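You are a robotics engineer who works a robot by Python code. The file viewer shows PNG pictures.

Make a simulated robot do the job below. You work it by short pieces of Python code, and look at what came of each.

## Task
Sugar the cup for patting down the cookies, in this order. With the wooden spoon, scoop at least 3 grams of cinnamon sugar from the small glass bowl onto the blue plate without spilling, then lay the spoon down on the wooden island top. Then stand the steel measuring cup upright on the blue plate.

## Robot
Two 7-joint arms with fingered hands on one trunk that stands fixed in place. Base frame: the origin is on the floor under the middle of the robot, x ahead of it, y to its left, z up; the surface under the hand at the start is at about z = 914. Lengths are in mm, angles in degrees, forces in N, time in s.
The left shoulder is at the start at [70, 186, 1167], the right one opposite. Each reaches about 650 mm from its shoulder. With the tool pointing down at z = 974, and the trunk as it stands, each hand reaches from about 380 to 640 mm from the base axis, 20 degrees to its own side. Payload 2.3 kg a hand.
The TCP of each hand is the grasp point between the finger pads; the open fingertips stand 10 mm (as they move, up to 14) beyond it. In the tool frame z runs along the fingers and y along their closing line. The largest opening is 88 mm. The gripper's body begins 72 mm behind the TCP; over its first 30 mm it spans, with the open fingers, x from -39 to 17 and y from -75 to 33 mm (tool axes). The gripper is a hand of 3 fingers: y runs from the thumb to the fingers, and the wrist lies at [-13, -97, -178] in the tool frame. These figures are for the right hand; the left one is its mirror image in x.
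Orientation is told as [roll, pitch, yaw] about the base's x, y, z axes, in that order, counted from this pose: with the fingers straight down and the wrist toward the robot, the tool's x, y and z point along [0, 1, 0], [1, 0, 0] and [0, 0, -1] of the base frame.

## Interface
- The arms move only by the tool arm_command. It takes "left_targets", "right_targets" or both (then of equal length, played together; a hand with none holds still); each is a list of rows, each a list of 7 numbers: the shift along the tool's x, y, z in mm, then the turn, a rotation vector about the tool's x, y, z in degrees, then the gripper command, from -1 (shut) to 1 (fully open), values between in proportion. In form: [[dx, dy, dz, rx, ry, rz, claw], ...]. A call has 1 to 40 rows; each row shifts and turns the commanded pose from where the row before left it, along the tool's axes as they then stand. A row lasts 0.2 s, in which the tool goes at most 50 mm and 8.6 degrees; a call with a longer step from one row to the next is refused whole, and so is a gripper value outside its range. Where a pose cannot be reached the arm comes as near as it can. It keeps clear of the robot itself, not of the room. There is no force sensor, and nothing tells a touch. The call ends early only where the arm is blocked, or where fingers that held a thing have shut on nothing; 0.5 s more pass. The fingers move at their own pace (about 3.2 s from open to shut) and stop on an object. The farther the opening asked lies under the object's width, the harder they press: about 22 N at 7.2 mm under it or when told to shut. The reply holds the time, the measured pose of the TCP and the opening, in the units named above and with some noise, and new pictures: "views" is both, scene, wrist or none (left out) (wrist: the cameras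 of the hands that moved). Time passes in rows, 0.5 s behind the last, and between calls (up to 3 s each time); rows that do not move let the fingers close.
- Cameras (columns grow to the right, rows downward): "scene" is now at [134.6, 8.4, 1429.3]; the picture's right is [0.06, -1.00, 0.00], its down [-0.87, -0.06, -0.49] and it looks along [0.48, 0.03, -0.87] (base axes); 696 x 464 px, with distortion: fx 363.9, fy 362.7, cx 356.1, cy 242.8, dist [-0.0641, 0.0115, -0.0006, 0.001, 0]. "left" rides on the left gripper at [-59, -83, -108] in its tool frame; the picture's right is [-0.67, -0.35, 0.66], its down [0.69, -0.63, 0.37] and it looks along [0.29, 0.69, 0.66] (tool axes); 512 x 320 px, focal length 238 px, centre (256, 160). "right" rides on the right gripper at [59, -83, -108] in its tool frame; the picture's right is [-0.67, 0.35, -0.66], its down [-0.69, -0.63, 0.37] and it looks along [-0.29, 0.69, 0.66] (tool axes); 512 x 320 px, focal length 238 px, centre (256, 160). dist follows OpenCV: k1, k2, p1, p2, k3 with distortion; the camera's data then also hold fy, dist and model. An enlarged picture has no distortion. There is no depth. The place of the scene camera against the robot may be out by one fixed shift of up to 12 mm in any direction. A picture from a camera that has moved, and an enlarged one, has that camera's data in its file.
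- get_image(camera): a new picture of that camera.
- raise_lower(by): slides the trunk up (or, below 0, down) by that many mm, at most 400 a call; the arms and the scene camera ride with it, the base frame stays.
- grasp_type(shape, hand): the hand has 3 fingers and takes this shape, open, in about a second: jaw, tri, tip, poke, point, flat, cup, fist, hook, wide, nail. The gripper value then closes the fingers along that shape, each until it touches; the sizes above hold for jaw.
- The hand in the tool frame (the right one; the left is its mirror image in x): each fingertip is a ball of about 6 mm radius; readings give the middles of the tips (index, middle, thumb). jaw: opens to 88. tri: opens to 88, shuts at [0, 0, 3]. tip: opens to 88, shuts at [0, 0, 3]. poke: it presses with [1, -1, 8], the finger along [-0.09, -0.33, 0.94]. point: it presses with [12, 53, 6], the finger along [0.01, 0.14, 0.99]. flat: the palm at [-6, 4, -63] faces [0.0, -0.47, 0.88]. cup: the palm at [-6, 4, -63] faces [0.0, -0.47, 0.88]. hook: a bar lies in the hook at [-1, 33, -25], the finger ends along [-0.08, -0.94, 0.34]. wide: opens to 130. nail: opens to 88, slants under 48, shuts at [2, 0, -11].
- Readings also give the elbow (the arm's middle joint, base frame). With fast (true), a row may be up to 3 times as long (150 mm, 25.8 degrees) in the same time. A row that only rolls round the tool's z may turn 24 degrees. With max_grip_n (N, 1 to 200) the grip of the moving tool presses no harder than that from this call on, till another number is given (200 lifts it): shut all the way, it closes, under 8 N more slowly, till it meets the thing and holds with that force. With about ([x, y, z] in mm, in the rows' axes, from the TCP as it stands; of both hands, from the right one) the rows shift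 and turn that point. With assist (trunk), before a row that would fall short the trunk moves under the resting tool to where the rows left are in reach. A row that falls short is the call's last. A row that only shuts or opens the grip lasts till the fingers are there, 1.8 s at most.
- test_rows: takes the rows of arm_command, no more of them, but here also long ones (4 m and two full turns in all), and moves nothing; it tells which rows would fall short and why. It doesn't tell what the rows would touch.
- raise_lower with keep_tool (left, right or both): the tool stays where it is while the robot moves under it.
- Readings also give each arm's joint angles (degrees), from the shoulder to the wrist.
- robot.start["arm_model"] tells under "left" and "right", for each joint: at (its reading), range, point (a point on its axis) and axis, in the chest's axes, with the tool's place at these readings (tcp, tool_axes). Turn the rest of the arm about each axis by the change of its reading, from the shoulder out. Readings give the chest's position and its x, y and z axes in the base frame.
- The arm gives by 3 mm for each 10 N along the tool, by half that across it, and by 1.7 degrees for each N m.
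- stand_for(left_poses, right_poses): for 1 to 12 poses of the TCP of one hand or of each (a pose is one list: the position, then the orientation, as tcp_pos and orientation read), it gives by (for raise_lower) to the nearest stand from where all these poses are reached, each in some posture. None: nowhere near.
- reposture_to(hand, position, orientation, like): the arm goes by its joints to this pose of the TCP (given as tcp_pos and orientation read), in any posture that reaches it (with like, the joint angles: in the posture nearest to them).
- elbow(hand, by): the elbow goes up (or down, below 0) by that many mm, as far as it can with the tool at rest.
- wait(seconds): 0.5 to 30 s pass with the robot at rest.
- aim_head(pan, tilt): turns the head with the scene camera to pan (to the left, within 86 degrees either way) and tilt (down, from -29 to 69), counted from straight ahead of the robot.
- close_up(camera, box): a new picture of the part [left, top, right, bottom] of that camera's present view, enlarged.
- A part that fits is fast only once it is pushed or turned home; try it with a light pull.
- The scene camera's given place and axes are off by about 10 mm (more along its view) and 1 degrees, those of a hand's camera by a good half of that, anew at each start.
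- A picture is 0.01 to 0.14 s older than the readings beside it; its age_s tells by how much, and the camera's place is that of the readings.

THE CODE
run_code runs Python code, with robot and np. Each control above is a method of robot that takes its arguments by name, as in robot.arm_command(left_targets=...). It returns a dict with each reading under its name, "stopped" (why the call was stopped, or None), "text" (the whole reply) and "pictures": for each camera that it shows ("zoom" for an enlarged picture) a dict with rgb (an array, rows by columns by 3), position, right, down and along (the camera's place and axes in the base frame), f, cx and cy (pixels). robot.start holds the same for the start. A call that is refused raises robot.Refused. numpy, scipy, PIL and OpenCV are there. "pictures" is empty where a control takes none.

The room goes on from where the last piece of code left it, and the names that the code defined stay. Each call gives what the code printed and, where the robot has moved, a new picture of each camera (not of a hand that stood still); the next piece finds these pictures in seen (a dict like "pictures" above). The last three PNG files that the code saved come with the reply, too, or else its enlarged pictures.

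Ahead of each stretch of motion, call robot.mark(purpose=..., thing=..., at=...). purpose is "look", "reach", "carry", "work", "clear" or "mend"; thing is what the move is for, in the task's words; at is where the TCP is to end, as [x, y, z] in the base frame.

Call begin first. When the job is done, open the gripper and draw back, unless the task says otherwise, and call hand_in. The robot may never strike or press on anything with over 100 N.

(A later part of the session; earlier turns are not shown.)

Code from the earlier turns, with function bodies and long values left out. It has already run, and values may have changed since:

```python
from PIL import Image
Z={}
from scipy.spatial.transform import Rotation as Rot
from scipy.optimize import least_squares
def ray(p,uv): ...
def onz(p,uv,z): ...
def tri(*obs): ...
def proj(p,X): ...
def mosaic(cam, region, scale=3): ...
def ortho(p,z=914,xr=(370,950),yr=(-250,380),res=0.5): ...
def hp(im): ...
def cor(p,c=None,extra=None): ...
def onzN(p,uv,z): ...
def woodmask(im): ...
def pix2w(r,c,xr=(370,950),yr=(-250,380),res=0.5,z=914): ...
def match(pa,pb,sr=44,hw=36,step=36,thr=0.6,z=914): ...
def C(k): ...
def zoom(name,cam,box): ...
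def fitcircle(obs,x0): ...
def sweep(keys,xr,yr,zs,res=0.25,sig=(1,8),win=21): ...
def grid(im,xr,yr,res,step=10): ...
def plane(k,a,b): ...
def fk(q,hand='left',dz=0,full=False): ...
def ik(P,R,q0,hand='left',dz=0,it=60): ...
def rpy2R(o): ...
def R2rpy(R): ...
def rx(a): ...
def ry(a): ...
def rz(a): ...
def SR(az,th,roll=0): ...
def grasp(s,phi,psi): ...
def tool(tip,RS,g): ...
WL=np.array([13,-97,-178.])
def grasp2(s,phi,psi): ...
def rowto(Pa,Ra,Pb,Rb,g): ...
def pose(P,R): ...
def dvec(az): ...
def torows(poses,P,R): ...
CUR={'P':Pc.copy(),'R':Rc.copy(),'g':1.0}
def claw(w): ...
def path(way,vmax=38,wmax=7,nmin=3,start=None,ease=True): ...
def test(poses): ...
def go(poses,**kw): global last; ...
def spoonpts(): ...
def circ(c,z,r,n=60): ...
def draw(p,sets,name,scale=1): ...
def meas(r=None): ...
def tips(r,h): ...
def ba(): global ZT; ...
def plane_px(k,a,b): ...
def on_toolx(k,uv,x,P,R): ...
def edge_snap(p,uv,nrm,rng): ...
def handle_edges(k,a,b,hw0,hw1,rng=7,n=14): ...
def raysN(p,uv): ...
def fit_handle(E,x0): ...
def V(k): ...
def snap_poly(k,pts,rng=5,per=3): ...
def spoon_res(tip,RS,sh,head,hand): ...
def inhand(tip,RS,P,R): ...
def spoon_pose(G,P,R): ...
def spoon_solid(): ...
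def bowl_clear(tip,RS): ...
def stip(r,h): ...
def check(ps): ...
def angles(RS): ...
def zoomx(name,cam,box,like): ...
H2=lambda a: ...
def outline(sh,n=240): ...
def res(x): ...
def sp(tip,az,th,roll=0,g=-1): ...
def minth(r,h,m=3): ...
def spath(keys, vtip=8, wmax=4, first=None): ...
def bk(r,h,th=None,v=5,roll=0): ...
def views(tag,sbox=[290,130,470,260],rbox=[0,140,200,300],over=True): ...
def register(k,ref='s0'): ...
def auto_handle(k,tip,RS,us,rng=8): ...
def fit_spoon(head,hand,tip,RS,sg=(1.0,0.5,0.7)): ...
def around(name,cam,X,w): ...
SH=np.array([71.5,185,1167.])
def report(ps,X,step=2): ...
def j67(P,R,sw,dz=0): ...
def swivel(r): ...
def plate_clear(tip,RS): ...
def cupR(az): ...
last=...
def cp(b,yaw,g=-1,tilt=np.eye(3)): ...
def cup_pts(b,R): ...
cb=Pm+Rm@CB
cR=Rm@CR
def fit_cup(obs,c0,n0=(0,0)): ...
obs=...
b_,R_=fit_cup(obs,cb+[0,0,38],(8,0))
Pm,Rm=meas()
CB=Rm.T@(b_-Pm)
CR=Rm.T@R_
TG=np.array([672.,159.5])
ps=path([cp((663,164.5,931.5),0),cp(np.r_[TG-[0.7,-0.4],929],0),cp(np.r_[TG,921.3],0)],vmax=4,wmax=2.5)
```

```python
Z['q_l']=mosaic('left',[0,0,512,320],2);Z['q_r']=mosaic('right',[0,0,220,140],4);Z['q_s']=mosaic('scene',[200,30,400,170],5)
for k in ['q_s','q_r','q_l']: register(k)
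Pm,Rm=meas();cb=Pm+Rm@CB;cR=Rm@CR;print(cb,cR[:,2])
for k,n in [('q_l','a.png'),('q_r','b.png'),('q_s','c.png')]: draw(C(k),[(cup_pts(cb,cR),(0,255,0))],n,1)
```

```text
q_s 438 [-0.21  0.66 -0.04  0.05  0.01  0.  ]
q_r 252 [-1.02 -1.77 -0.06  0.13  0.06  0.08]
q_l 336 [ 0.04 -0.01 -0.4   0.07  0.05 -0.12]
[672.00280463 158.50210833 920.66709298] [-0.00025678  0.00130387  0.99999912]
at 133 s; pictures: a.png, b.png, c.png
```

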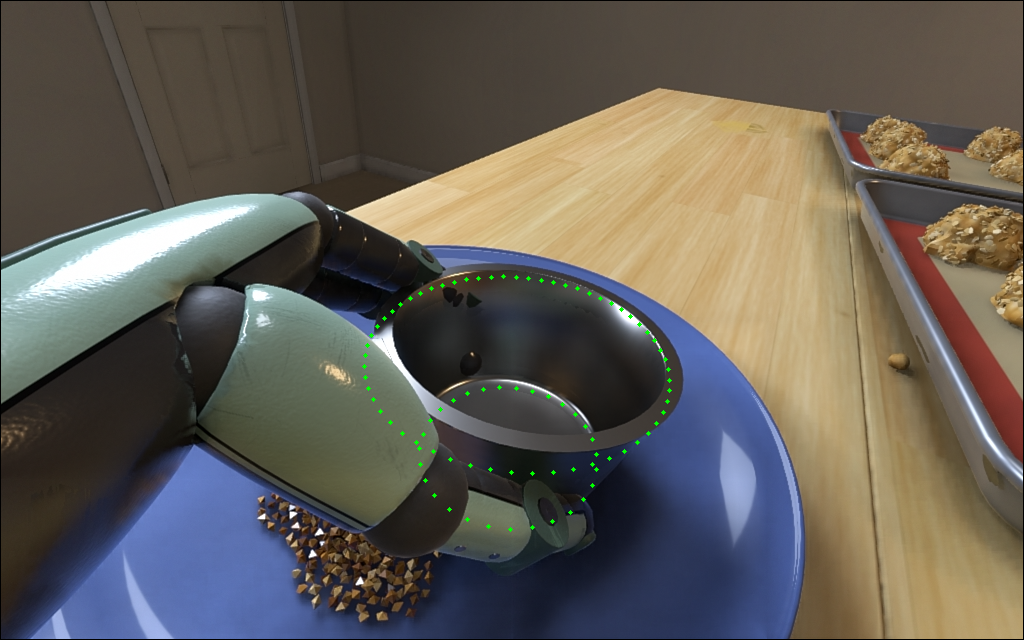

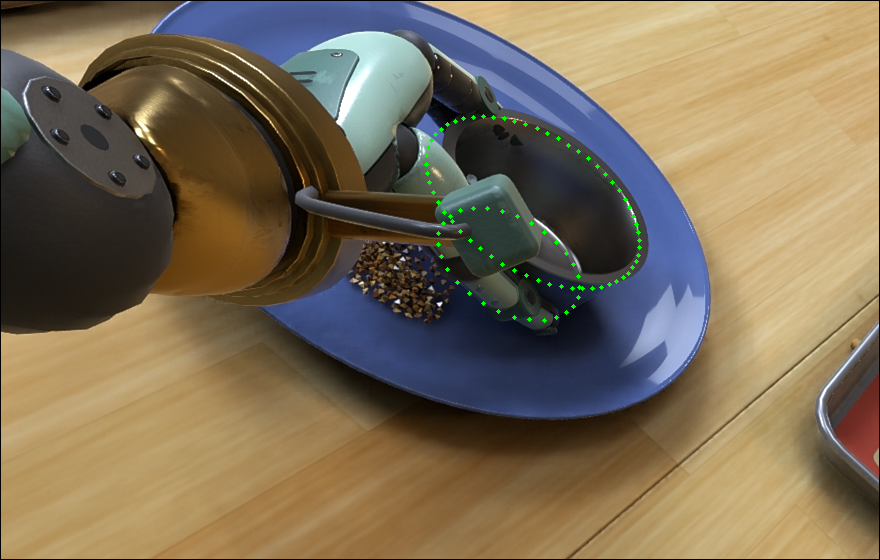

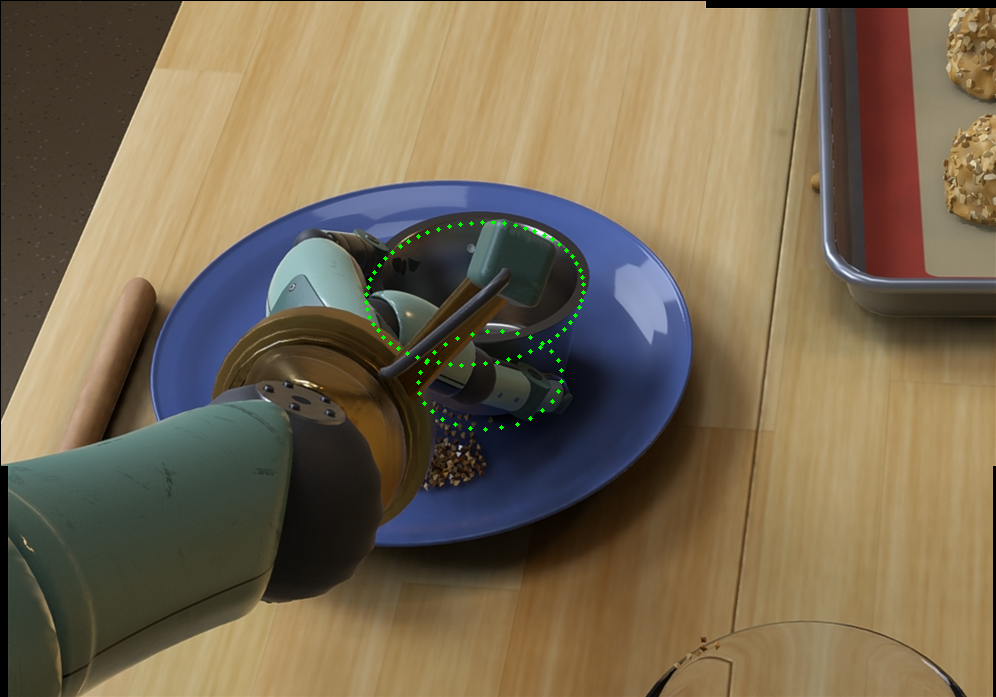

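```python
obs=[('q_l',snap_poly('q_l',[(460,268),(520,264),(590,277),(650,313),(680,365),(672,408),(630,440),(560,451),(490,441),(445,422)],3),38.7),
('q_s',snap_poly('q_s',[(395,237),(435,217),(485,211),(535,219),(575,244),(590,278),(578,311),(550,330)],3),38.7),
('q_r',snap_poly('q_r',[(510,110),(560,126),(610,168),(642,215),(648,255),(630,282),(595,288)],3),38.7)]
b_,R_=fit_cup(obs,cb+[0,0,42],(4,0))
print(tips(last,'left'))
around('z1','right',b_+[-20,0,0],70);Z['z1']['extra']=Z['q_r']['extra'];draw(C('z1'),[(cup_pts(b_,R_),(0,255,0))],'a.png',2)
zoom('z2','left',[170,200,362,320]);Z['z2']['extra']=Z['q_l']['extra'];p=C('z2');p['rgb']=(255*(p['rgb']/255.)**0.55).astype(np.uint8);draw(p,[(cup_pts(b_,R_),(0,255,0))],'b.png',2)
```

```text
rim [673.6 156.2 964.1] lean x,y [ 3.4 -3.1] tilt 4.6 bottom [671.3 158.3 926.2] edge z 924.1 928.3 res 0.12
[[701.51021936 184.25652894 940.15070511]
 [690.73099378 185.55002454 930.21012339]
 [650.91708144 131.48609844 932.57534635]]
at 136 s; pictures: a.png, b.png
```

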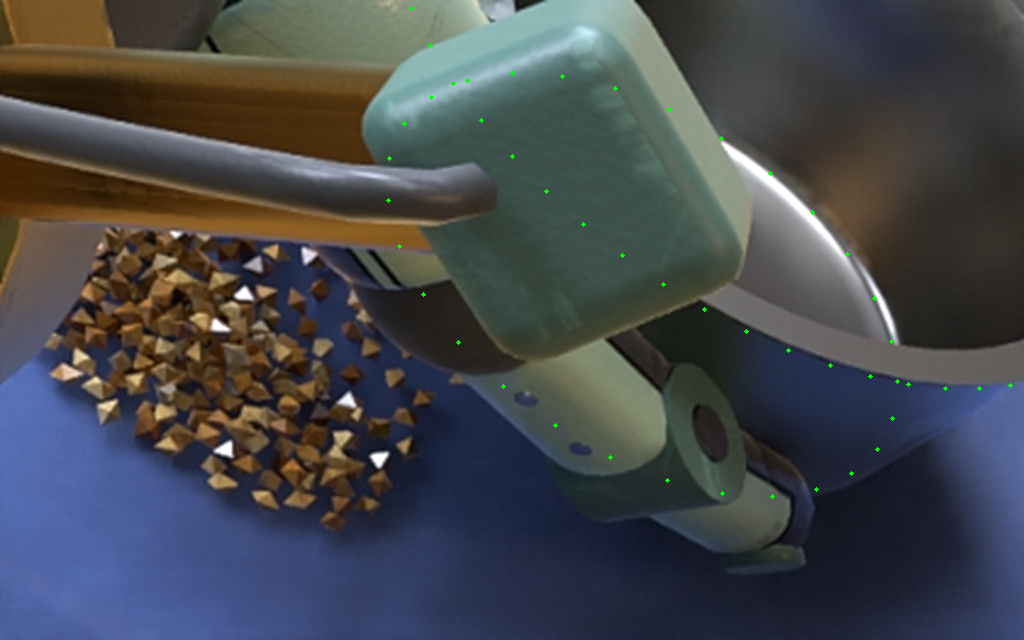

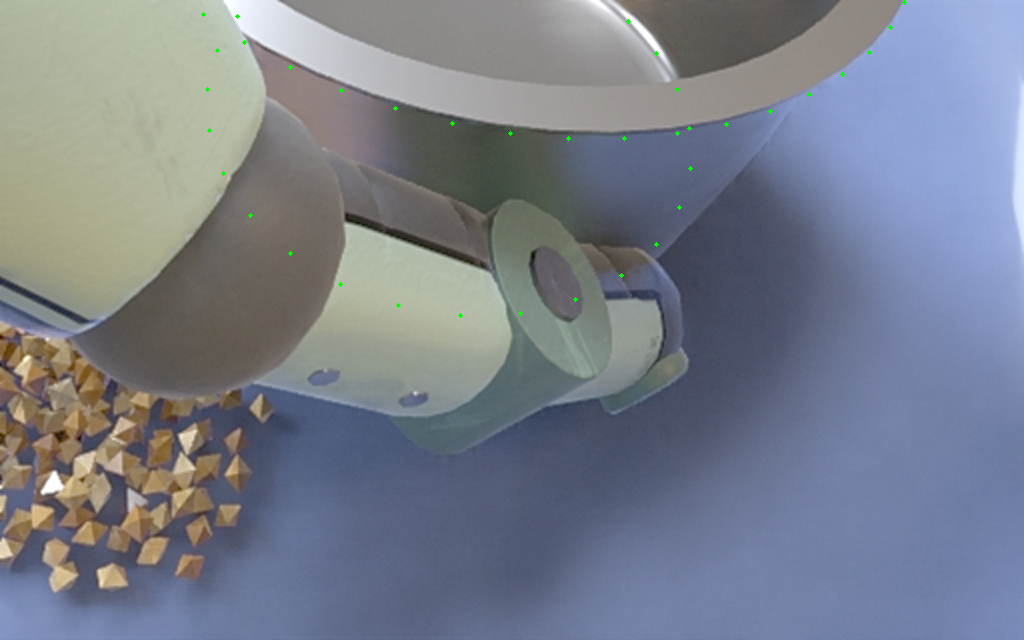

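```python
Pd=CUR['P'].copy();Rd=CUR['R'];yv=Rd[:,1]*[1,1,0]
robot.mark(purpose='clear',thing='steel measuring cup',at=[520,240,1070])
ps=[(Pd,Rd,claw(68)),(Pd-2*yv,Rd,1),(Pd-2*yv,Rd,1),(Pd-2*yv,Rd,1)]
if test(ps): go(ps)
```

```text
4 rows: every row is in reach
t: 138.4
left_tcp_pos: [673.1, 157.9, 936.0]
left_orientation: [-50.9, -5.5, 50.3]
left_finger_gap: 81.0
left_shape: jaw
left_fingertips: [[-4.9, 44.8, 4.0], [9.3, 50.2, 3.4], [0.0, -50.4, 1.3]]
left_joint angles: [99.7, 5.7, 20.9, 45.2, 49.1, 17.7, -5.8]
left_elbow: [297.0, 201.6, 1125.8]
right_tcp_pos: [453.7, -37.7, 1161.3]
right_orientation: [-0.1, 0.1, -0.1]
right_finger_gap: 87.7
right_shape: jaw
right_fingertips: [[4.5, 49.0, 1.3], [-8.2, 50.2, 3.3], [-0.1, -49.6, 1.4]]
right_joint angles: [162.9, -10.3, 21.4, 69.8, -13.8, -56.9, 28.5]
right_elbow: [154.2, -137.3, 1315.5]
left joints allow a turn about the tool's z of: [0.0, 0.0]
trunk travel left (down, up): [-667.0, 173.0]
chest position: [6.1, 1.4, 1109.7]
chest axes: [[1.0, 0.0, -0.0058], [0.0, 1.0, -0.001], [0.0058, 0.001, 1.0]]
head pan, tilt: [3.7, 60.7]
stopped None aim [670.0, 159.4, 936.8, -51.0, -5.3, 50.5]
at 138 s; pictures: scene, left
```

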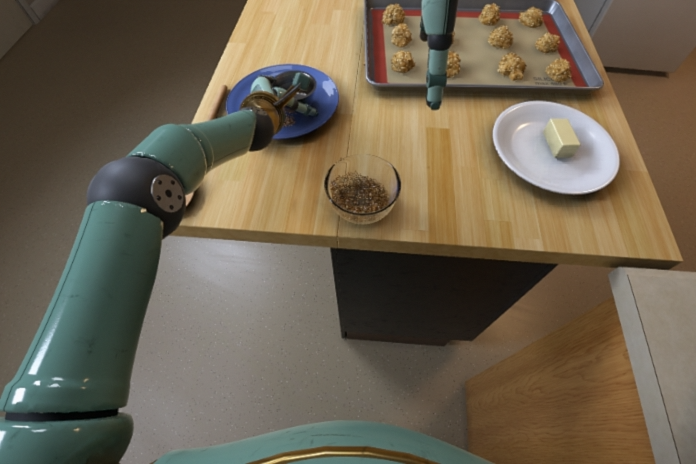

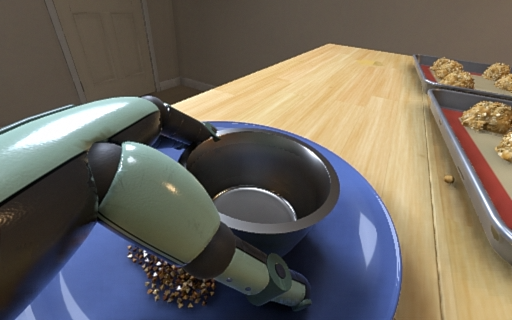

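```python
Z['q_l']=mosaic('left',[0,0,512,320],2);Z['q_r']=mosaic('right',[0,0,220,140],4);Z['q_s']=mosaic('scene',[200,30,400,170],5)
for k in ['q_s','q_r','q_l']: register(k)
print(tips(last,'left'))
for k,n in [('q_l','a.png'),('q_r','b.png'),('q_s','c.png')]: draw(C(k),[(cup_pts(np.array([671.5,158.3,921.3]),np.eye(3))[:60],(0,255,0))],n,1)
```

```text
q_s 439 [-0.2   0.5  -0.04  0.04  0.01  0.  ]
q_r 250 [-0.84 -1.59 -0.11  0.13  0.04  0.08]
q_l 337 [-0.07  0.48 -0.71  0.01  0.   -0.04]
[[706.27273443 188.15917947 941.56792136]
 [703.1090184  199.09752421 931.49302607]
 [641.88072858 118.71682079 930.35327008]]
at 143 s; pictures: a.png, b.png, c.png
```

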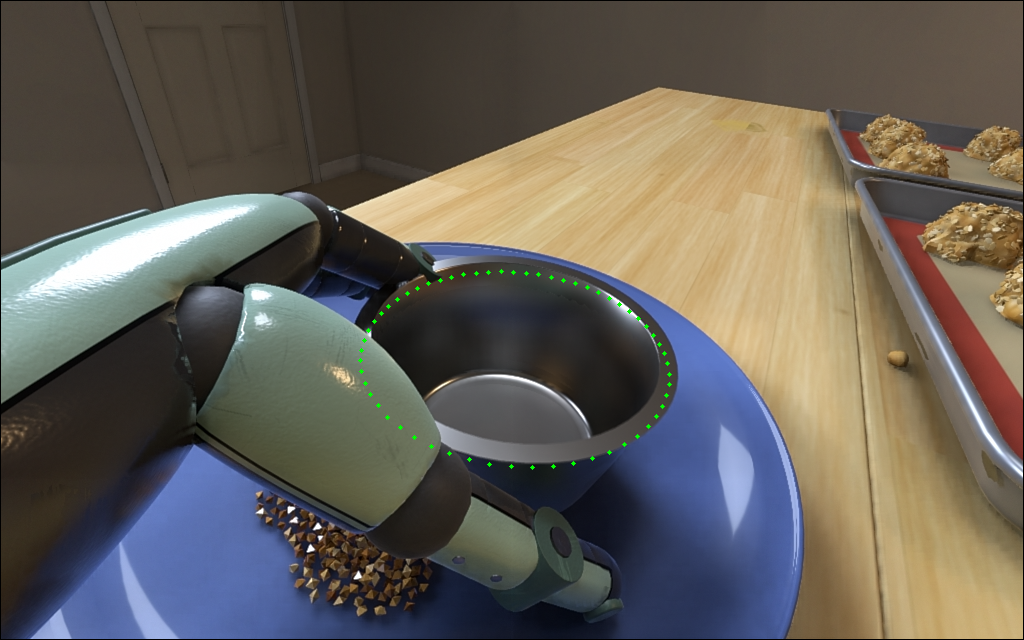

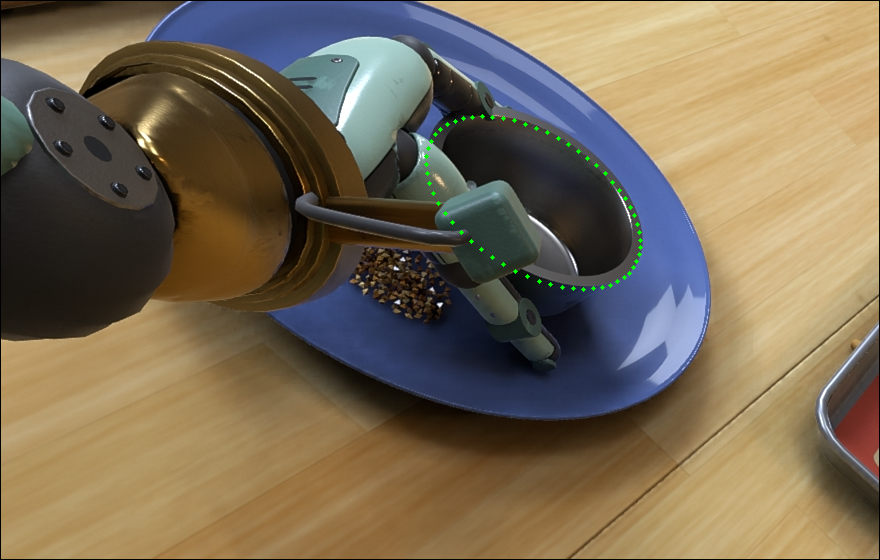

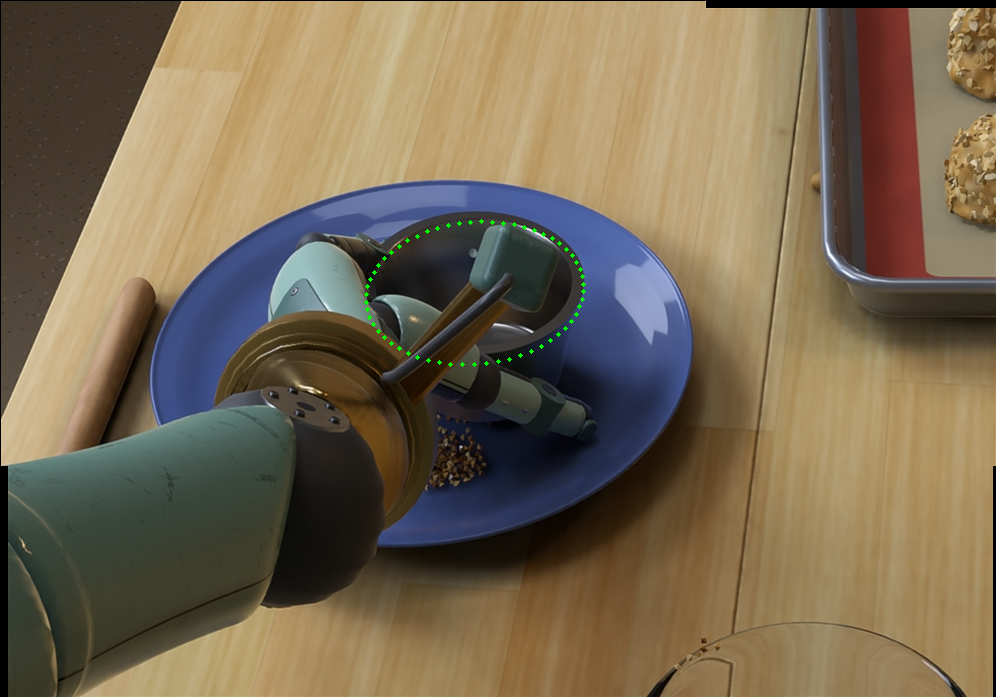

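```python
obs=[('q_l',snap_poly('q_l',[(440,260),(510,254),(585,269),(645,308),(677,365),(668,412),(625,449),(555,464),(490,459),(450,447)],3),38.7),
('q_s',snap_poly('q_s',[(395,236),(435,216),(485,211),(535,222),(570,247),(584,282),(572,319),(540,343),(500,356)],3),38.7),
('q_r',snap_poly('q_r',[(505,109),(555,126),(605,169),(636,217),(642,255),(622,283),(585,288),(545,281)],3),38.7)]
b_,R_=fit_cup(obs,cb+[0,0,42],(0,0))
Pm,Rm=meas();print('rim centre in tool',Rm.T@(b_+38*R_[:,2]-Pm))
r=robot.get_image(camera='left');print(r['text'])
zoom('z2','left',[150,90,278,170]);p=C('z2');p['rgb']=(255*(p['rgb']/255.)**0.55).astype(np.uint8);draw(p,[],'b.png',2)
around('z1','right',np.array([690,195,955]),64);p=C('z1');p['rgb']=(255*(p['rgb']/255.)**0.7).astype(np.uint8);draw(p,[],'a.png',2)
```

```text
rim [667.3 156.9 966.7] lean x,y [ 0.4 -2.4] tilt 2.4 bottom [667.  158.5 928.7] edge z 927.6 929.8 res 0.17
rim centre in tool [-21.6063123   -1.54073292 -22.49389267]
taken
at 147 s; pictures: b.png, a.png
```

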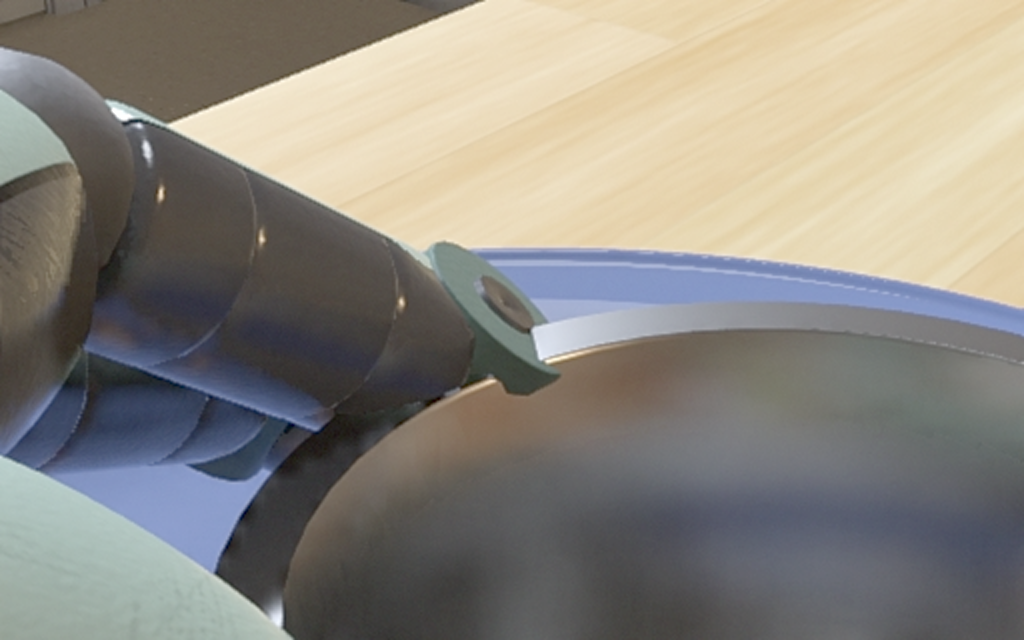

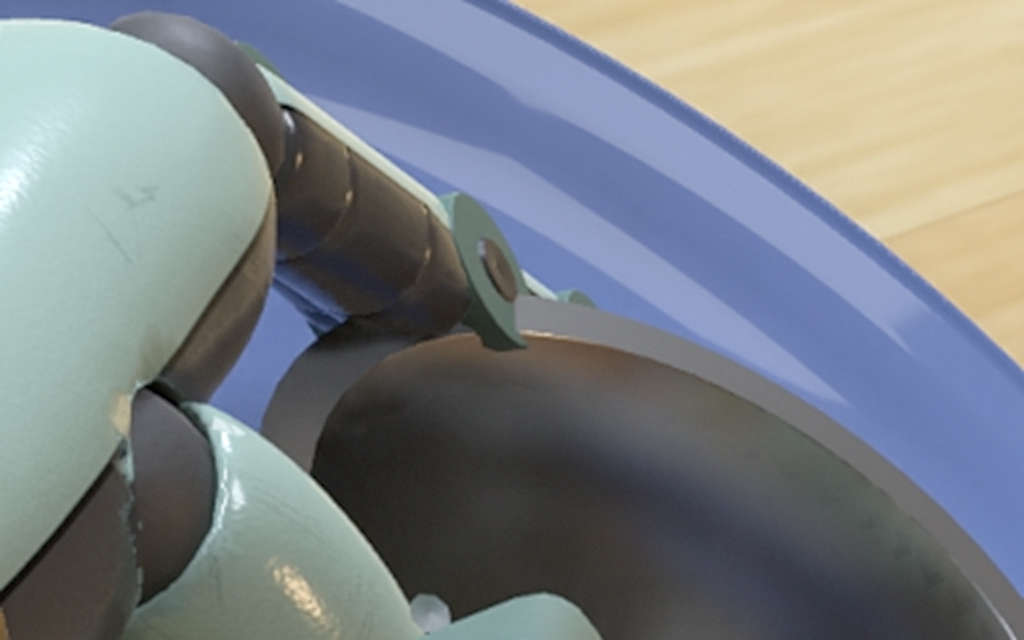

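```python
r=robot.wait(seconds=0.5);last=r;print(r['left_tcp_pos'],r['left_finger_gap'],r['left_fingertips'])
zoom('z2','left',[150,110,374,250]);Z['z2']['extra']=Z['q_l']['extra']
zoom('z3','left',[170,200,362,320]);Z['z3']['extra']=Z['q_l']['extra']
around('z1','right',b_+[0,0,15],90);Z['z1']['extra']=Z['q_r']['extra']
around('z4','scene',b_+[0,0,15],90);Z['z4']['extra']=Z['q_s']['extra']
def gam(k,g=0.6):
    p=C(k);p['rgb']=(255*(p['rgb']/255.)**g).astype(np.uint8);return p
sets=[(cup_pts(b_,R_),(0,255,0))]
draw(gam('z2'),sets,'t1.png',2);draw(gam('z3'),sets,'t2.png',2)
Image.fromarray(np.vstack([np.array(Image.open(n)) for n in ('t1.png','t2.png')])).save('a.png')
draw(gam('z1'),sets,'b.png',2);draw(gam('z4'),sets,'c.png',1.5)
```

```text
[673.0, 157.9, 936.0] 81.0 [[-5.4, 48.4, 3.1], [9.3, 50.2, 3.4], [0.0, -50.4, 1.3]]
at 152 s; pictures: scene, a.png, b.png, c.png
```

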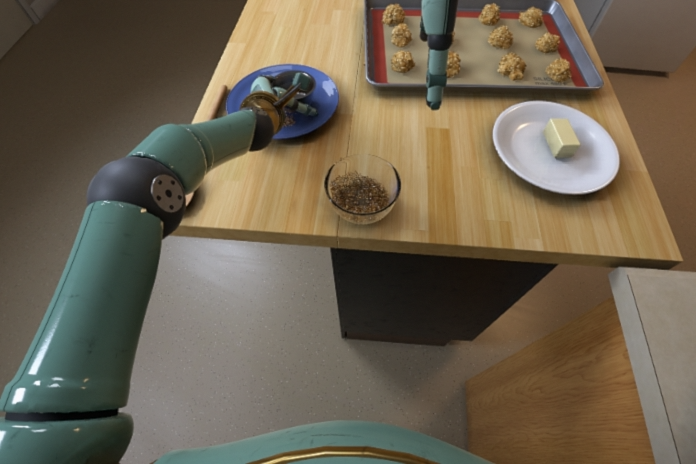

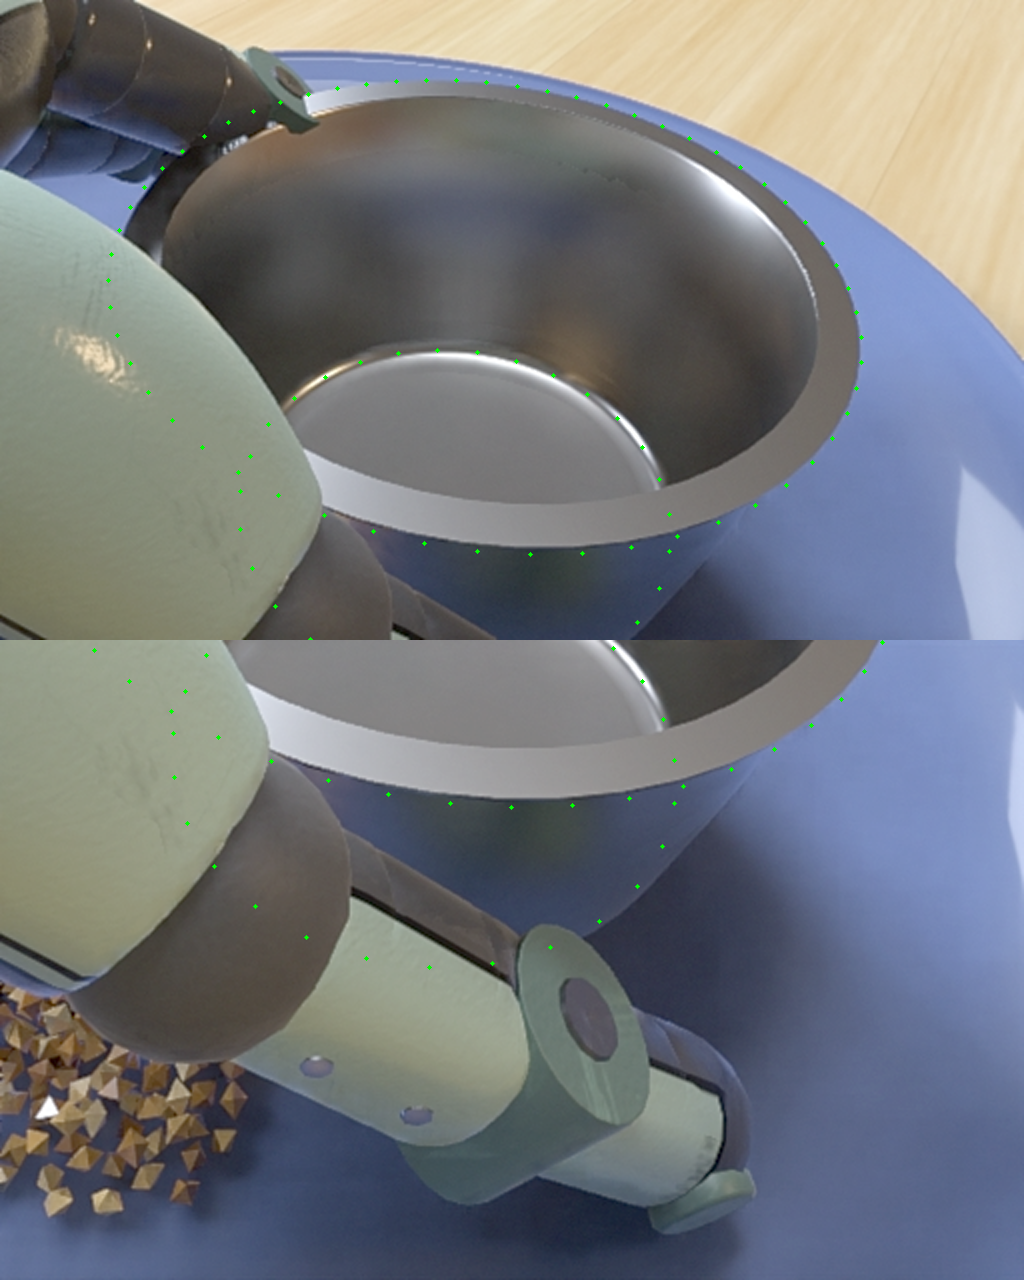

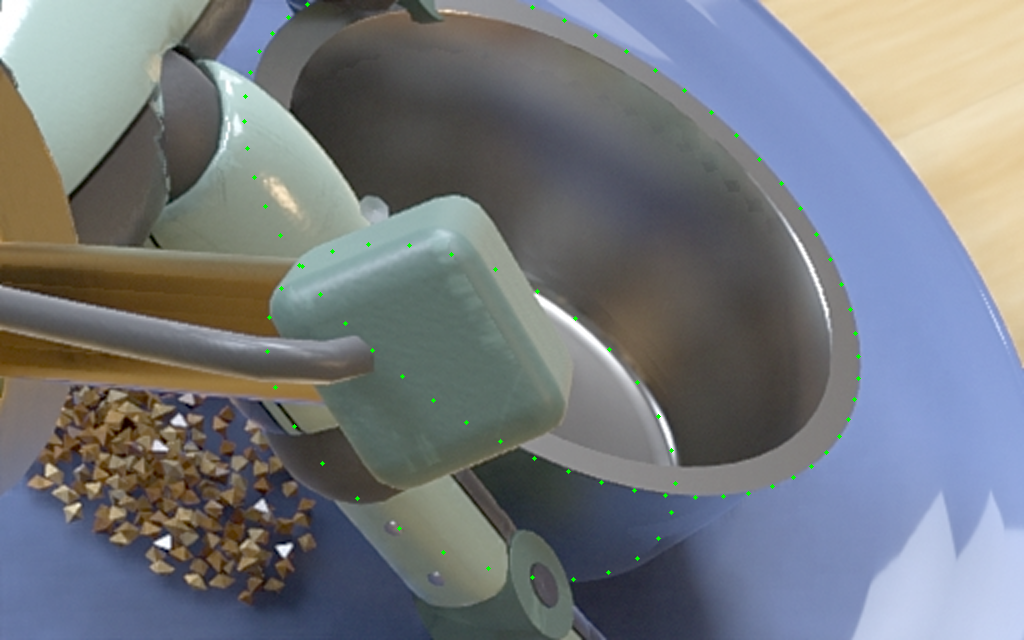

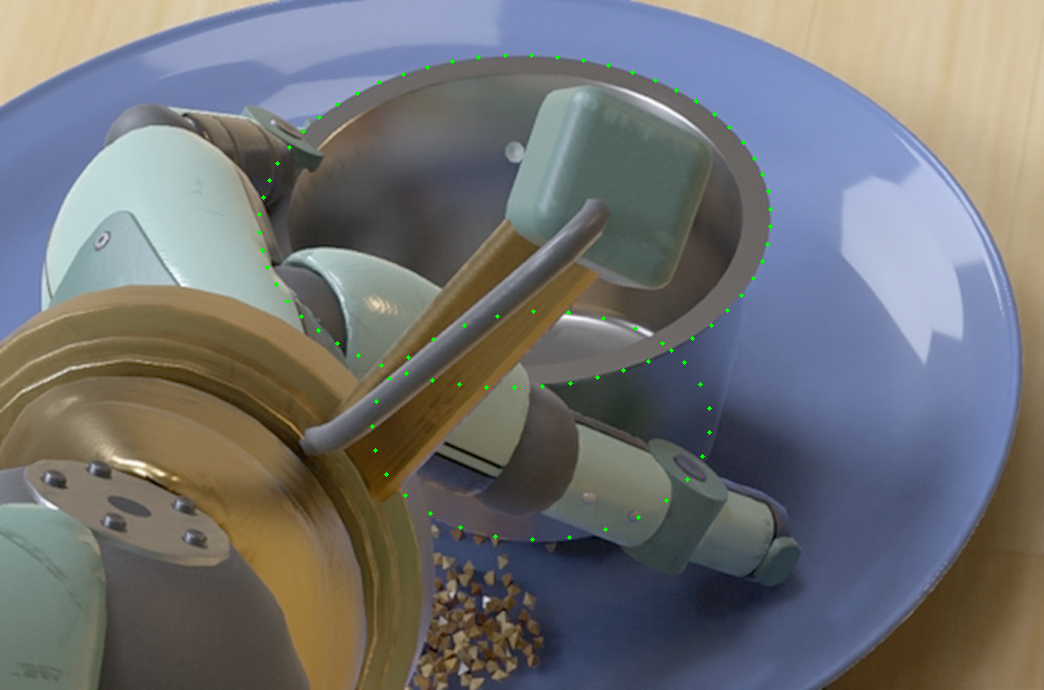

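```python
Pm,Rm=meas();rc=b_+38*R_[:,2]
for nm,o in [('thumb mcp',[(C('q_l'),(415,490)),(C('z4'),(518/1.5,447/1.5))]),('thumb ip pin',[(C('q_l'),(561,541)),(C('z4'),(690/1.5,467/1.5)),(C('q_r'),(533,320))]),('index pip pin',[(C('z2'),(290/2,78/2)),(C('z4'),(288/1.5,128/1.5)),(C('q_r'),(486,97))]),('index pip corner',[(C('z2'),(318/2,123/2)),(C('z4'),(323/1.5,156/1.5)),(C('z1'),(443/2,19/2))])]:
    X,e=tri(*o);dd=R_.T@(X-rc);print(nm,X,e,'tool',(Rm.T@(X-Pm)).round(1),'r',np.hypot(*dd[:2]).round(1),'above rim',dd[2].round(1))
obs=[('z2',snap_poly('z2',H2([(330,88),(430,80),(550,90),(670,127),(770,187),(840,270),(859,360),(830,440),(750,503),(640,540),(520,547),(420,536),(340,512)]),3),38.7),
('z4',snap_poly('z4',np.array([(330,108),(400,73),(500,55),(600,62),(700,102),(760,175),(768,245),(735,305),(660,352),(560,383)])/1.5,3),38.7),
('z1',snap_poly('z1',H2([(540,10),(640,58),(740,138),(815,232),(858,345),(850,420),(790,478),(690,496),(590,478),(540,458)]),3),38.7),('z1',snap_poly('z1',H2([(252,70),(265,42),(290,16)]),3),38.7)]
b_,R_=fit_cup(obs,rc,(0,0))
```

```text
thumb mcp [620.9 149.8 963.2] [0.6, 0.6] tool [ -1.9 -36.7 -46.6] r 46.9 above rim -3.5
thumb ip pin [635.2 127.  948.4] [0.3, 0.5, 0.7] tool [ -7.2 -46.5 -17.9] r 44.3 above rim -17.2
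index pip pin [680.7 194.5 970.1] [0.5, 0.5, 0.7] tool [-12.9  36.2 -33. ] r 40.0 above rim 1.9
index pip corner [680.7 189.6 965.4] [0.1, 0.2, 0.2] tool [-11.5  32.  -27.8] r 35.3 above rim -2.6
rim [668.4 157.2 966.1] lean x,y [ 0.7 -2.5] tilt 2.6 bottom [667.9 158.8 928.1] edge z 927.0 929.3 res 0.08
at 152 s; pictures: none, as the robot has not moved
```

```python
robot.mark(purpose='clear',thing='steel measuring cup',at=[520,240,1070])
uax=dvec(-40);Rr=Rot.from_rotvec(-3*uax,degrees=True).as_matrix();piv=CUR['P']+[0,0,28]
Pn=piv+Rr@(CUR['P']-piv);Rn=Rr@CUR['R']
print((Pn+np.array([[0,-72,-11],[9,50,3.4],[9,73,-11]])@Rn.T).round(1))
ps=[(Pn,Rn,1)]
if test(ps):
    go(ps);r=robot.grasp_type(shape='wide',hand='left');last=r;print(r['left_tcp_pos'],r['left_orientation'],r['left_finger_gap'],r['left_fingertips'])
```

```text
[[616.5 107.9 940.9]
 [698.7 199.  929.8]
 [704.5 223.6 939.8]]
1 rows: every row is in reach
t: 152.8
left_tcp_pos: [671.7, 157.3, 935.5]
left_orientation: [-50.8, -2.4, 50.4]
left_finger_gap: 81.0
left_shape: jaw
left_fingertips: [[-5.4, 48.4, 3.1], [9.3, 50.2, 3.4], [0.0, -50.4, 1.3]]
left_joint angles: [100.1, 4.7, 17.9, 43.6, 60.7, 14.0, -12.7]
left_elbow: [299.6, 196.8, 1126.0]
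right_tcp_pos: [453.6, -37.8, 1161.3]
right_orientation: [-0.1, 0.0, -0.1]
right_finger_gap: 87.7
right_shape: jaw
right_fingertips: [[4.5, 49.0, 1.3], [-8.2, 50.2, 3.3], [-0.1, -49.6, 1.4]]
right_joint angles: [162.9, -10.3, 21.4, 69.8, -13.8, -56.9, 28.5]
right_elbow: [154.2, -137.3, 1315.5]
left joints allow a turn about the tool's z of: [0.0, 0.0]
trunk travel left (down, up): [-667.0, 173.0]
chest position: [6.1, 1.3, 1109.7]
chest axes: [[1.0, 0.0, -0.0057], [0.0, 1.0, -0.0009], [0.0057, 0.0009, 1.0]]
head pan, tilt: [3.7, 60.7]
stopped None aim [669.1, 158.2, 936.9, -50.9, -2.3, 50.5]
[671.7, 157.6, 935.5] [-50.8, -2.4, 50.4] 128.1 [[-5.5, 69.0, -11.5], [10.1, 70.9, -9.8], [-0.1, -70.4, -12.1]]
at 154 s; pictures: scene, left
```

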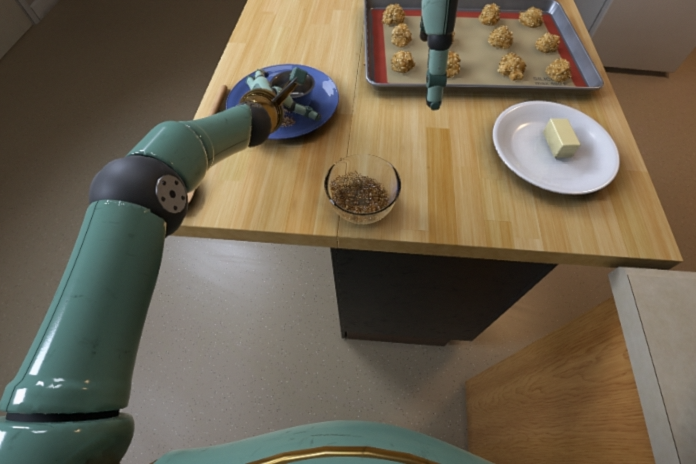

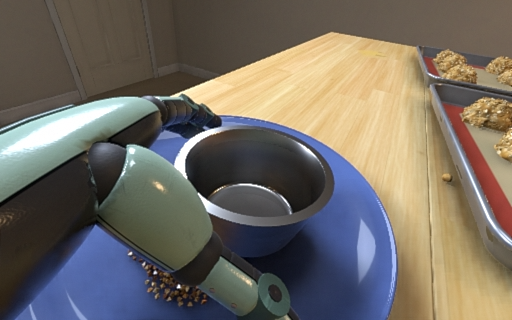

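```python
Z['q_l']=mosaic('left',[0,0,512,320],2);Z['q_r']=mosaic('right',[0,0,220,140],4);Z['q_s']=mosaic('scene',[200,30,400,170],5)
for k in ['q_s','q_r','q_l']: register(k)
print(tips(last,'left'))
for k,n in [('q_l','a.png'),('q_r','b.png'),('q_s','c.png')]: draw(C(k),[(cup_pts(np.array([669,158.8,921.3]),np.eye(3))[:60],(0,255,0))],n,1)
```

```text
q_s 442 [-0.14  0.56 -0.05  0.04 -0.    0.01]
q_r 253 [-1.18 -1.28 -0.08  0.16  0.07  0.1 ]
q_l 336 [-0.46 -0.02 -0.5  -0.01  0.08  0.03]
[[711.14761695 213.81158332 949.90983754]
 [706.12711186 221.1440432  936.83736414]
 [619.48224089 109.09092281 940.27022681]]
at 159 s; pictures: a.png, b.png, c.png
```

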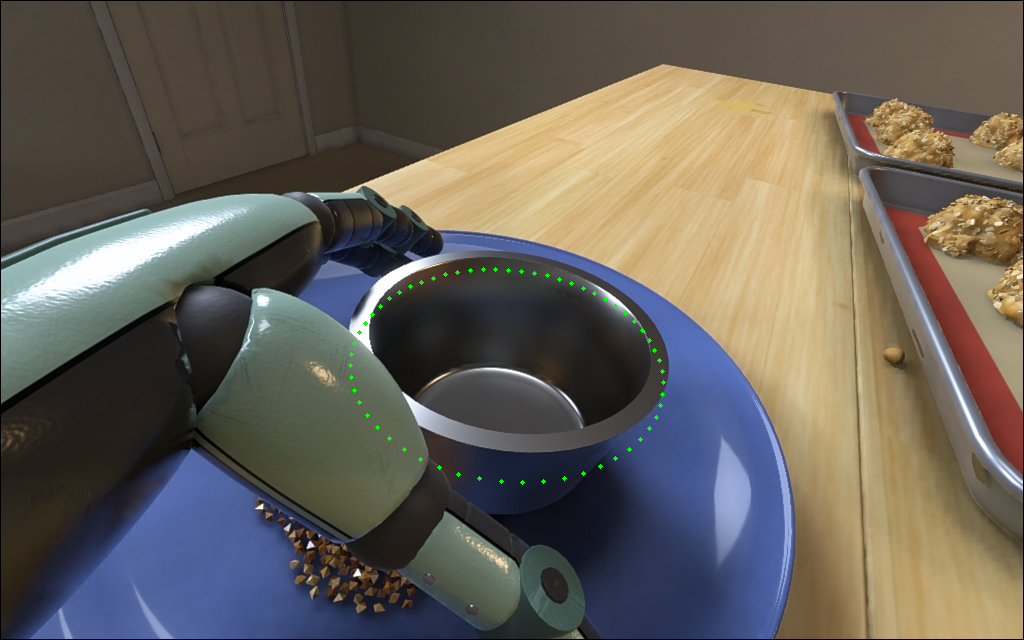

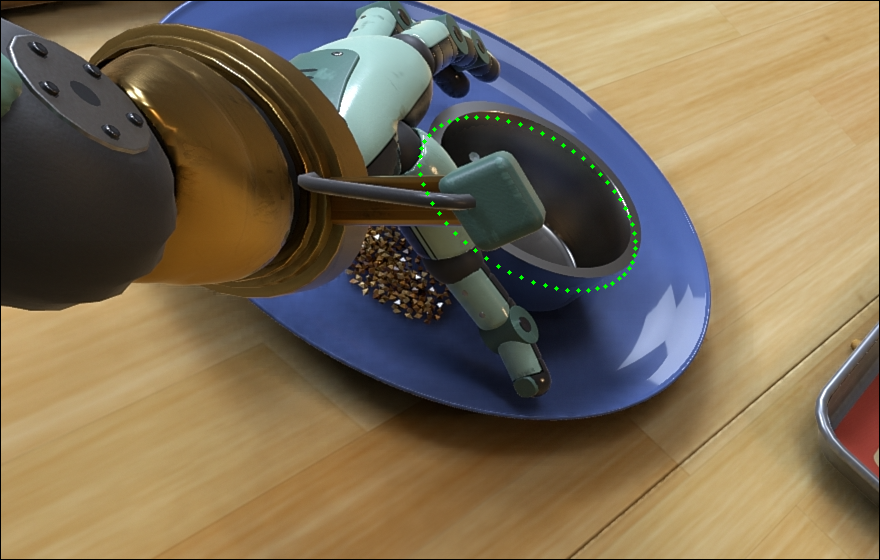

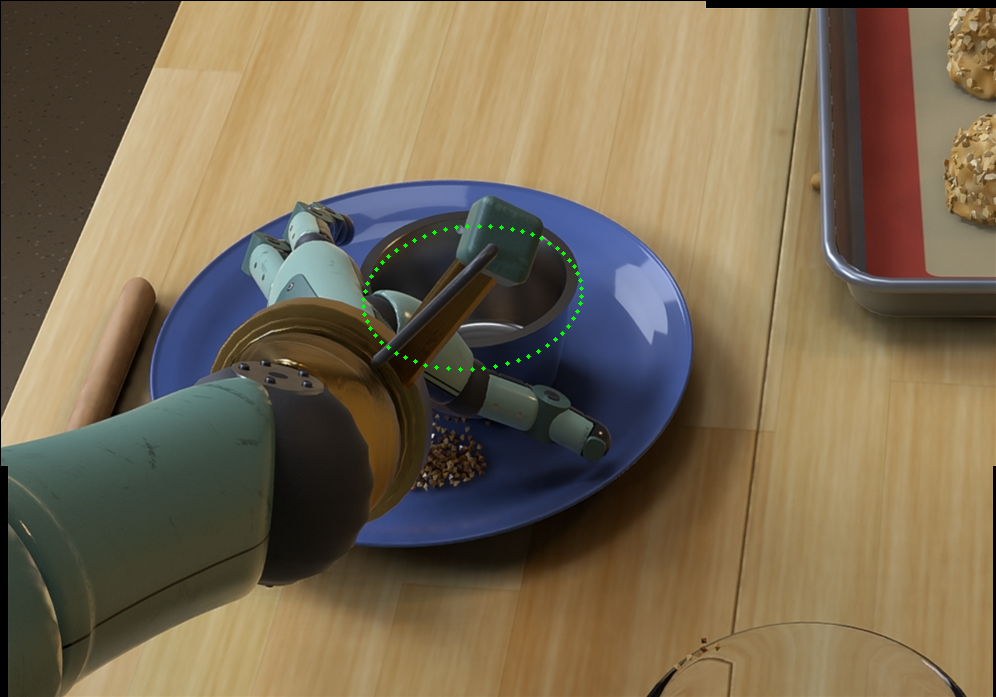

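```python
obs=[('q_l',snap_poly('q_l',[(352,320),(375,283),(420,259),(490,251),(570,264),(635,300),(667,352),(660,398),(620,434),(550,452),(485,448),(435,433)],3),38.7),
('q_s',snap_poly('q_s',[(364,265),(385,240),(420,220),(458,211)],3),38.7),('q_s',snap_poly('q_s',[(550,231),(571,253),(577,283),(563,314),(528,338),(485,347)],3),38.7),
('q_r',snap_poly('q_r',[(432,122),(450,104),(490,101),(545,119),(595,160),(628,205),(636,243),(618,270),(580,277),(535,265),(510,252)],3),38.7)]
b_,R_=fit_cup(obs,cb+[0,0,42],(0,0))
Pm,Rm=meas();print('rim centre in tool',Rm.T@(b_+38*R_[:,2]-Pm),'axis in tool',Rm.T@R_[:,2])
zoom('z2','left',[0,140,288,320]);draw(gam('z2',0.45),[],'a.png',2)
zoom('z3','left',[170,200,362,320]);Z['z3']['extra']=Z['q_l']['extra'];draw(gam('z3',0.5),[(cup_pts(b_,R_),(0,255,0))],'b.png',2)
around('z4','scene',b_+[-10,0,5],70);Z['z4']['extra']=Z['q_s']['extra'];draw(gam('z4',0.5),[(cup_pts(b_,R_),(0,255,0))],'c.png',1.5)
```

```text
rim [670.1 159.4 966.1] lean x,y [ 2.3 -1.4] tilt 2.7 bottom [668.6 160.3 928.1] edge z 926.9 929.3 res 0.1
rim centre in tool [-22.14440238   1.61720541 -21.13243117] axis in tool [-0.8020823   0.0490089  -0.59519922]
at 163 s; pictures: a.png, b.png, c.png
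```

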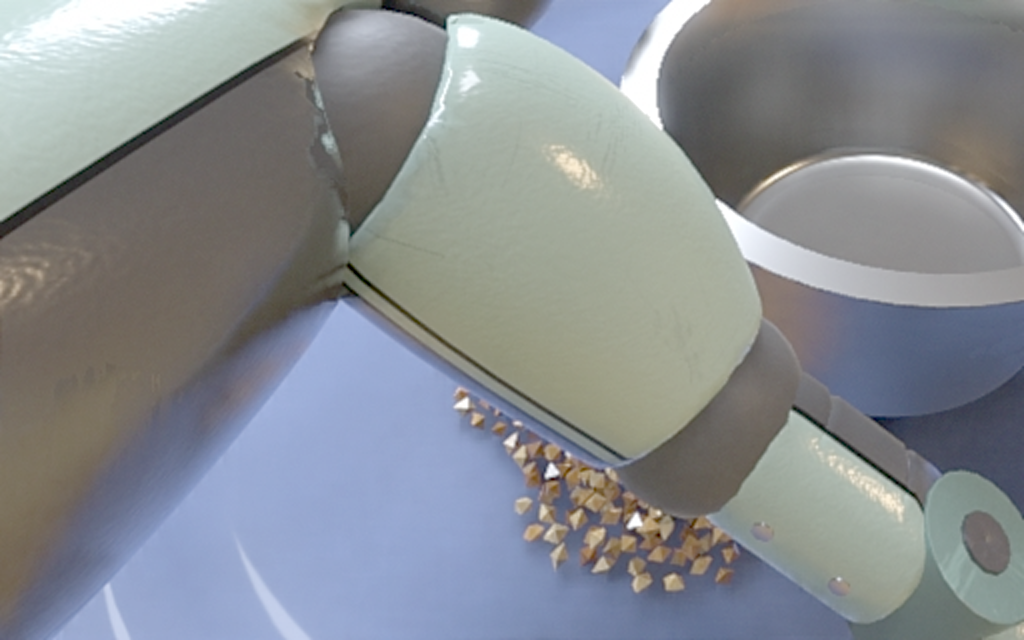

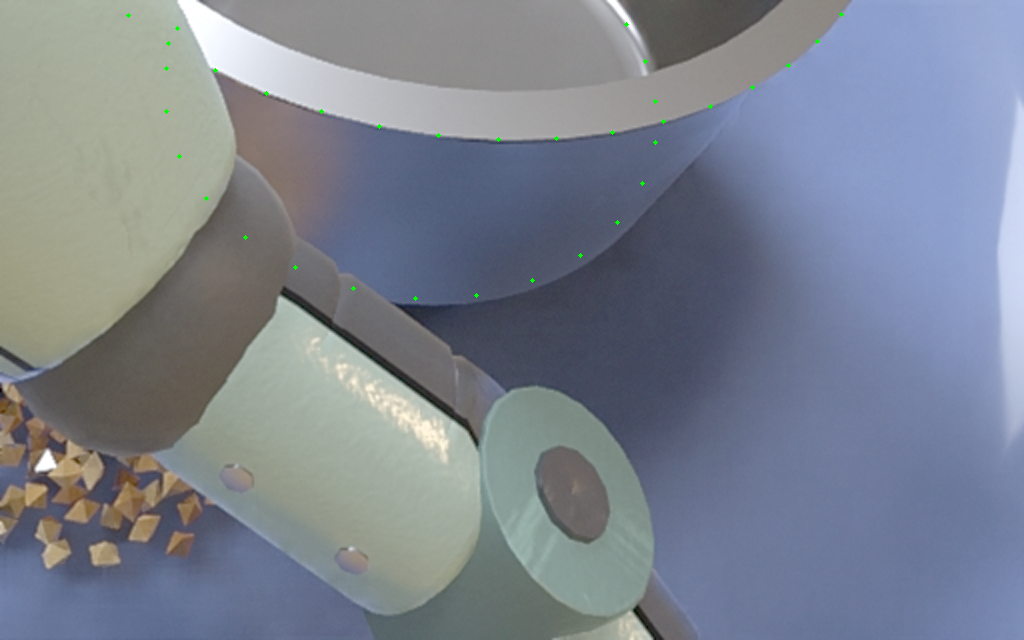

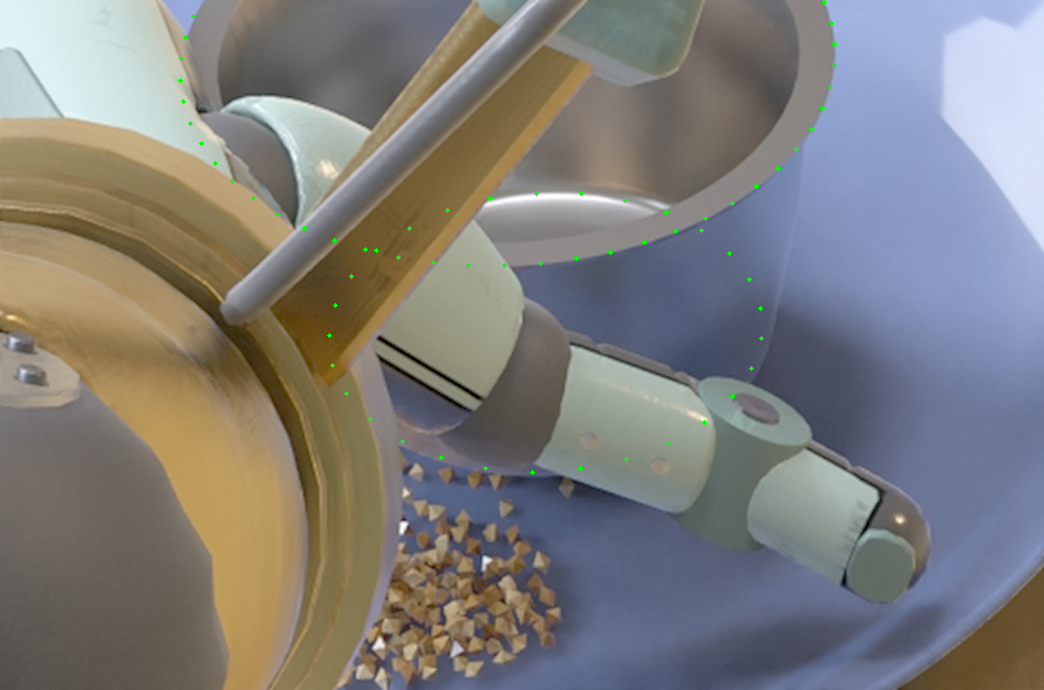

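```python
ps=path([(CUR['P']+[0,0,18]-7*uax,CUR['R'],1)],vmax=7)
if test(ps): go(ps)
```

```text
6 rows: every row is in reach
t: 168.1
left_tcp_pos: [665.1, 163.2, 954.6]
left_orientation: [-50.8, -2.4, 50.4]
left_finger_gap: 129.5
left_shape: wide
left_fingertips: [[-5.3, 71.3, -13.5], [9.5, 71.1, -11.5], [-0.4, -70.7, -13.7]]
left_joint angles: [105.7, 7.3, 19.5, 51.4, 55.5, 15.9, -9.3]
left_elbow: [294.3, 208.8, 1149.0]
right_tcp_pos: [453.6, -37.6, 1161.2]
right_orientation: [-0.1, 0.1, -0.1]
right_finger_gap: 87.7
right_shape: jaw
right_fingertips: [[4.5, 49.0, 1.3], [-8.2, 50.2, 3.3], [-0.1, -49.6, 1.4]]
right_joint angles: [162.9, -10.3, 21.4, 69.8, -13.8, -56.9, 28.5]
right_elbow: [154.2, -137.3, 1315.5]
left joints allow a turn about the tool's z of: [0.0, 0.0]
trunk travel left (down, up): [-667.0, 173.0]
chest position: [6.0, 1.5, 1109.7]
chest axes: [[1.0, 0.0, -0.0057], [0.0, 1.0, -0.001], [0.0057, 0.001, 1.0]]
head pan, tilt: [3.7, 60.7]
stopped None aim [663.7, 162.7, 954.9, -50.9, -2.3, 50.5]
at 168 s; pictures: scene, left
```

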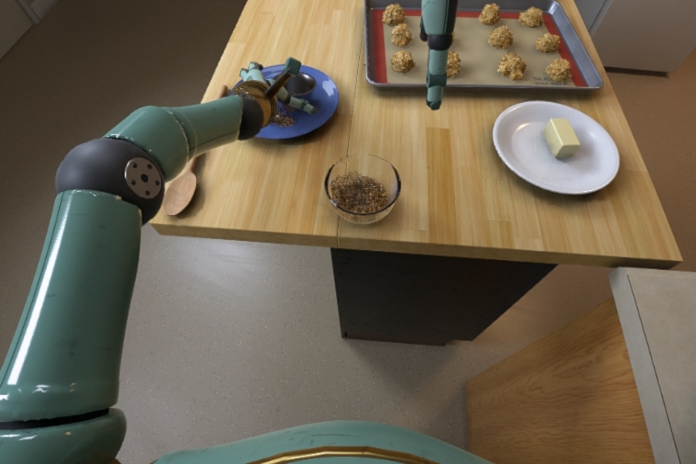

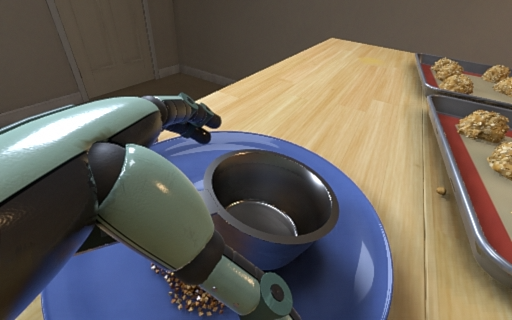

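```python
Z['q_l']=mosaic('left',[0,0,512,320],2);Z['q_r']=mosaic('right',[0,0,220,140],4);Z['q_s']=mosaic('scene',[200,30,400,170],5)
for k in ['q_s','q_r','q_l']: register(k)
for k,n in [('q_l','a.png'),('q_r','b.png'),('q_s','c.png')]: draw(C(k),[(cup_pts(b_,R_)[:60],(0,255,0))],n,1)
```

```text
q_s 412 [-0.1   0.27 -0.08  0.02 -0.    0.01]
q_r 250 [-0.84 -1.62 -0.07  0.13  0.03  0.08]
q_l 343 [ 0.13  0.31 -0.04  0.04  0.06 -0.03]
at 168 s; pictures: a.png, b.png, c.png
```

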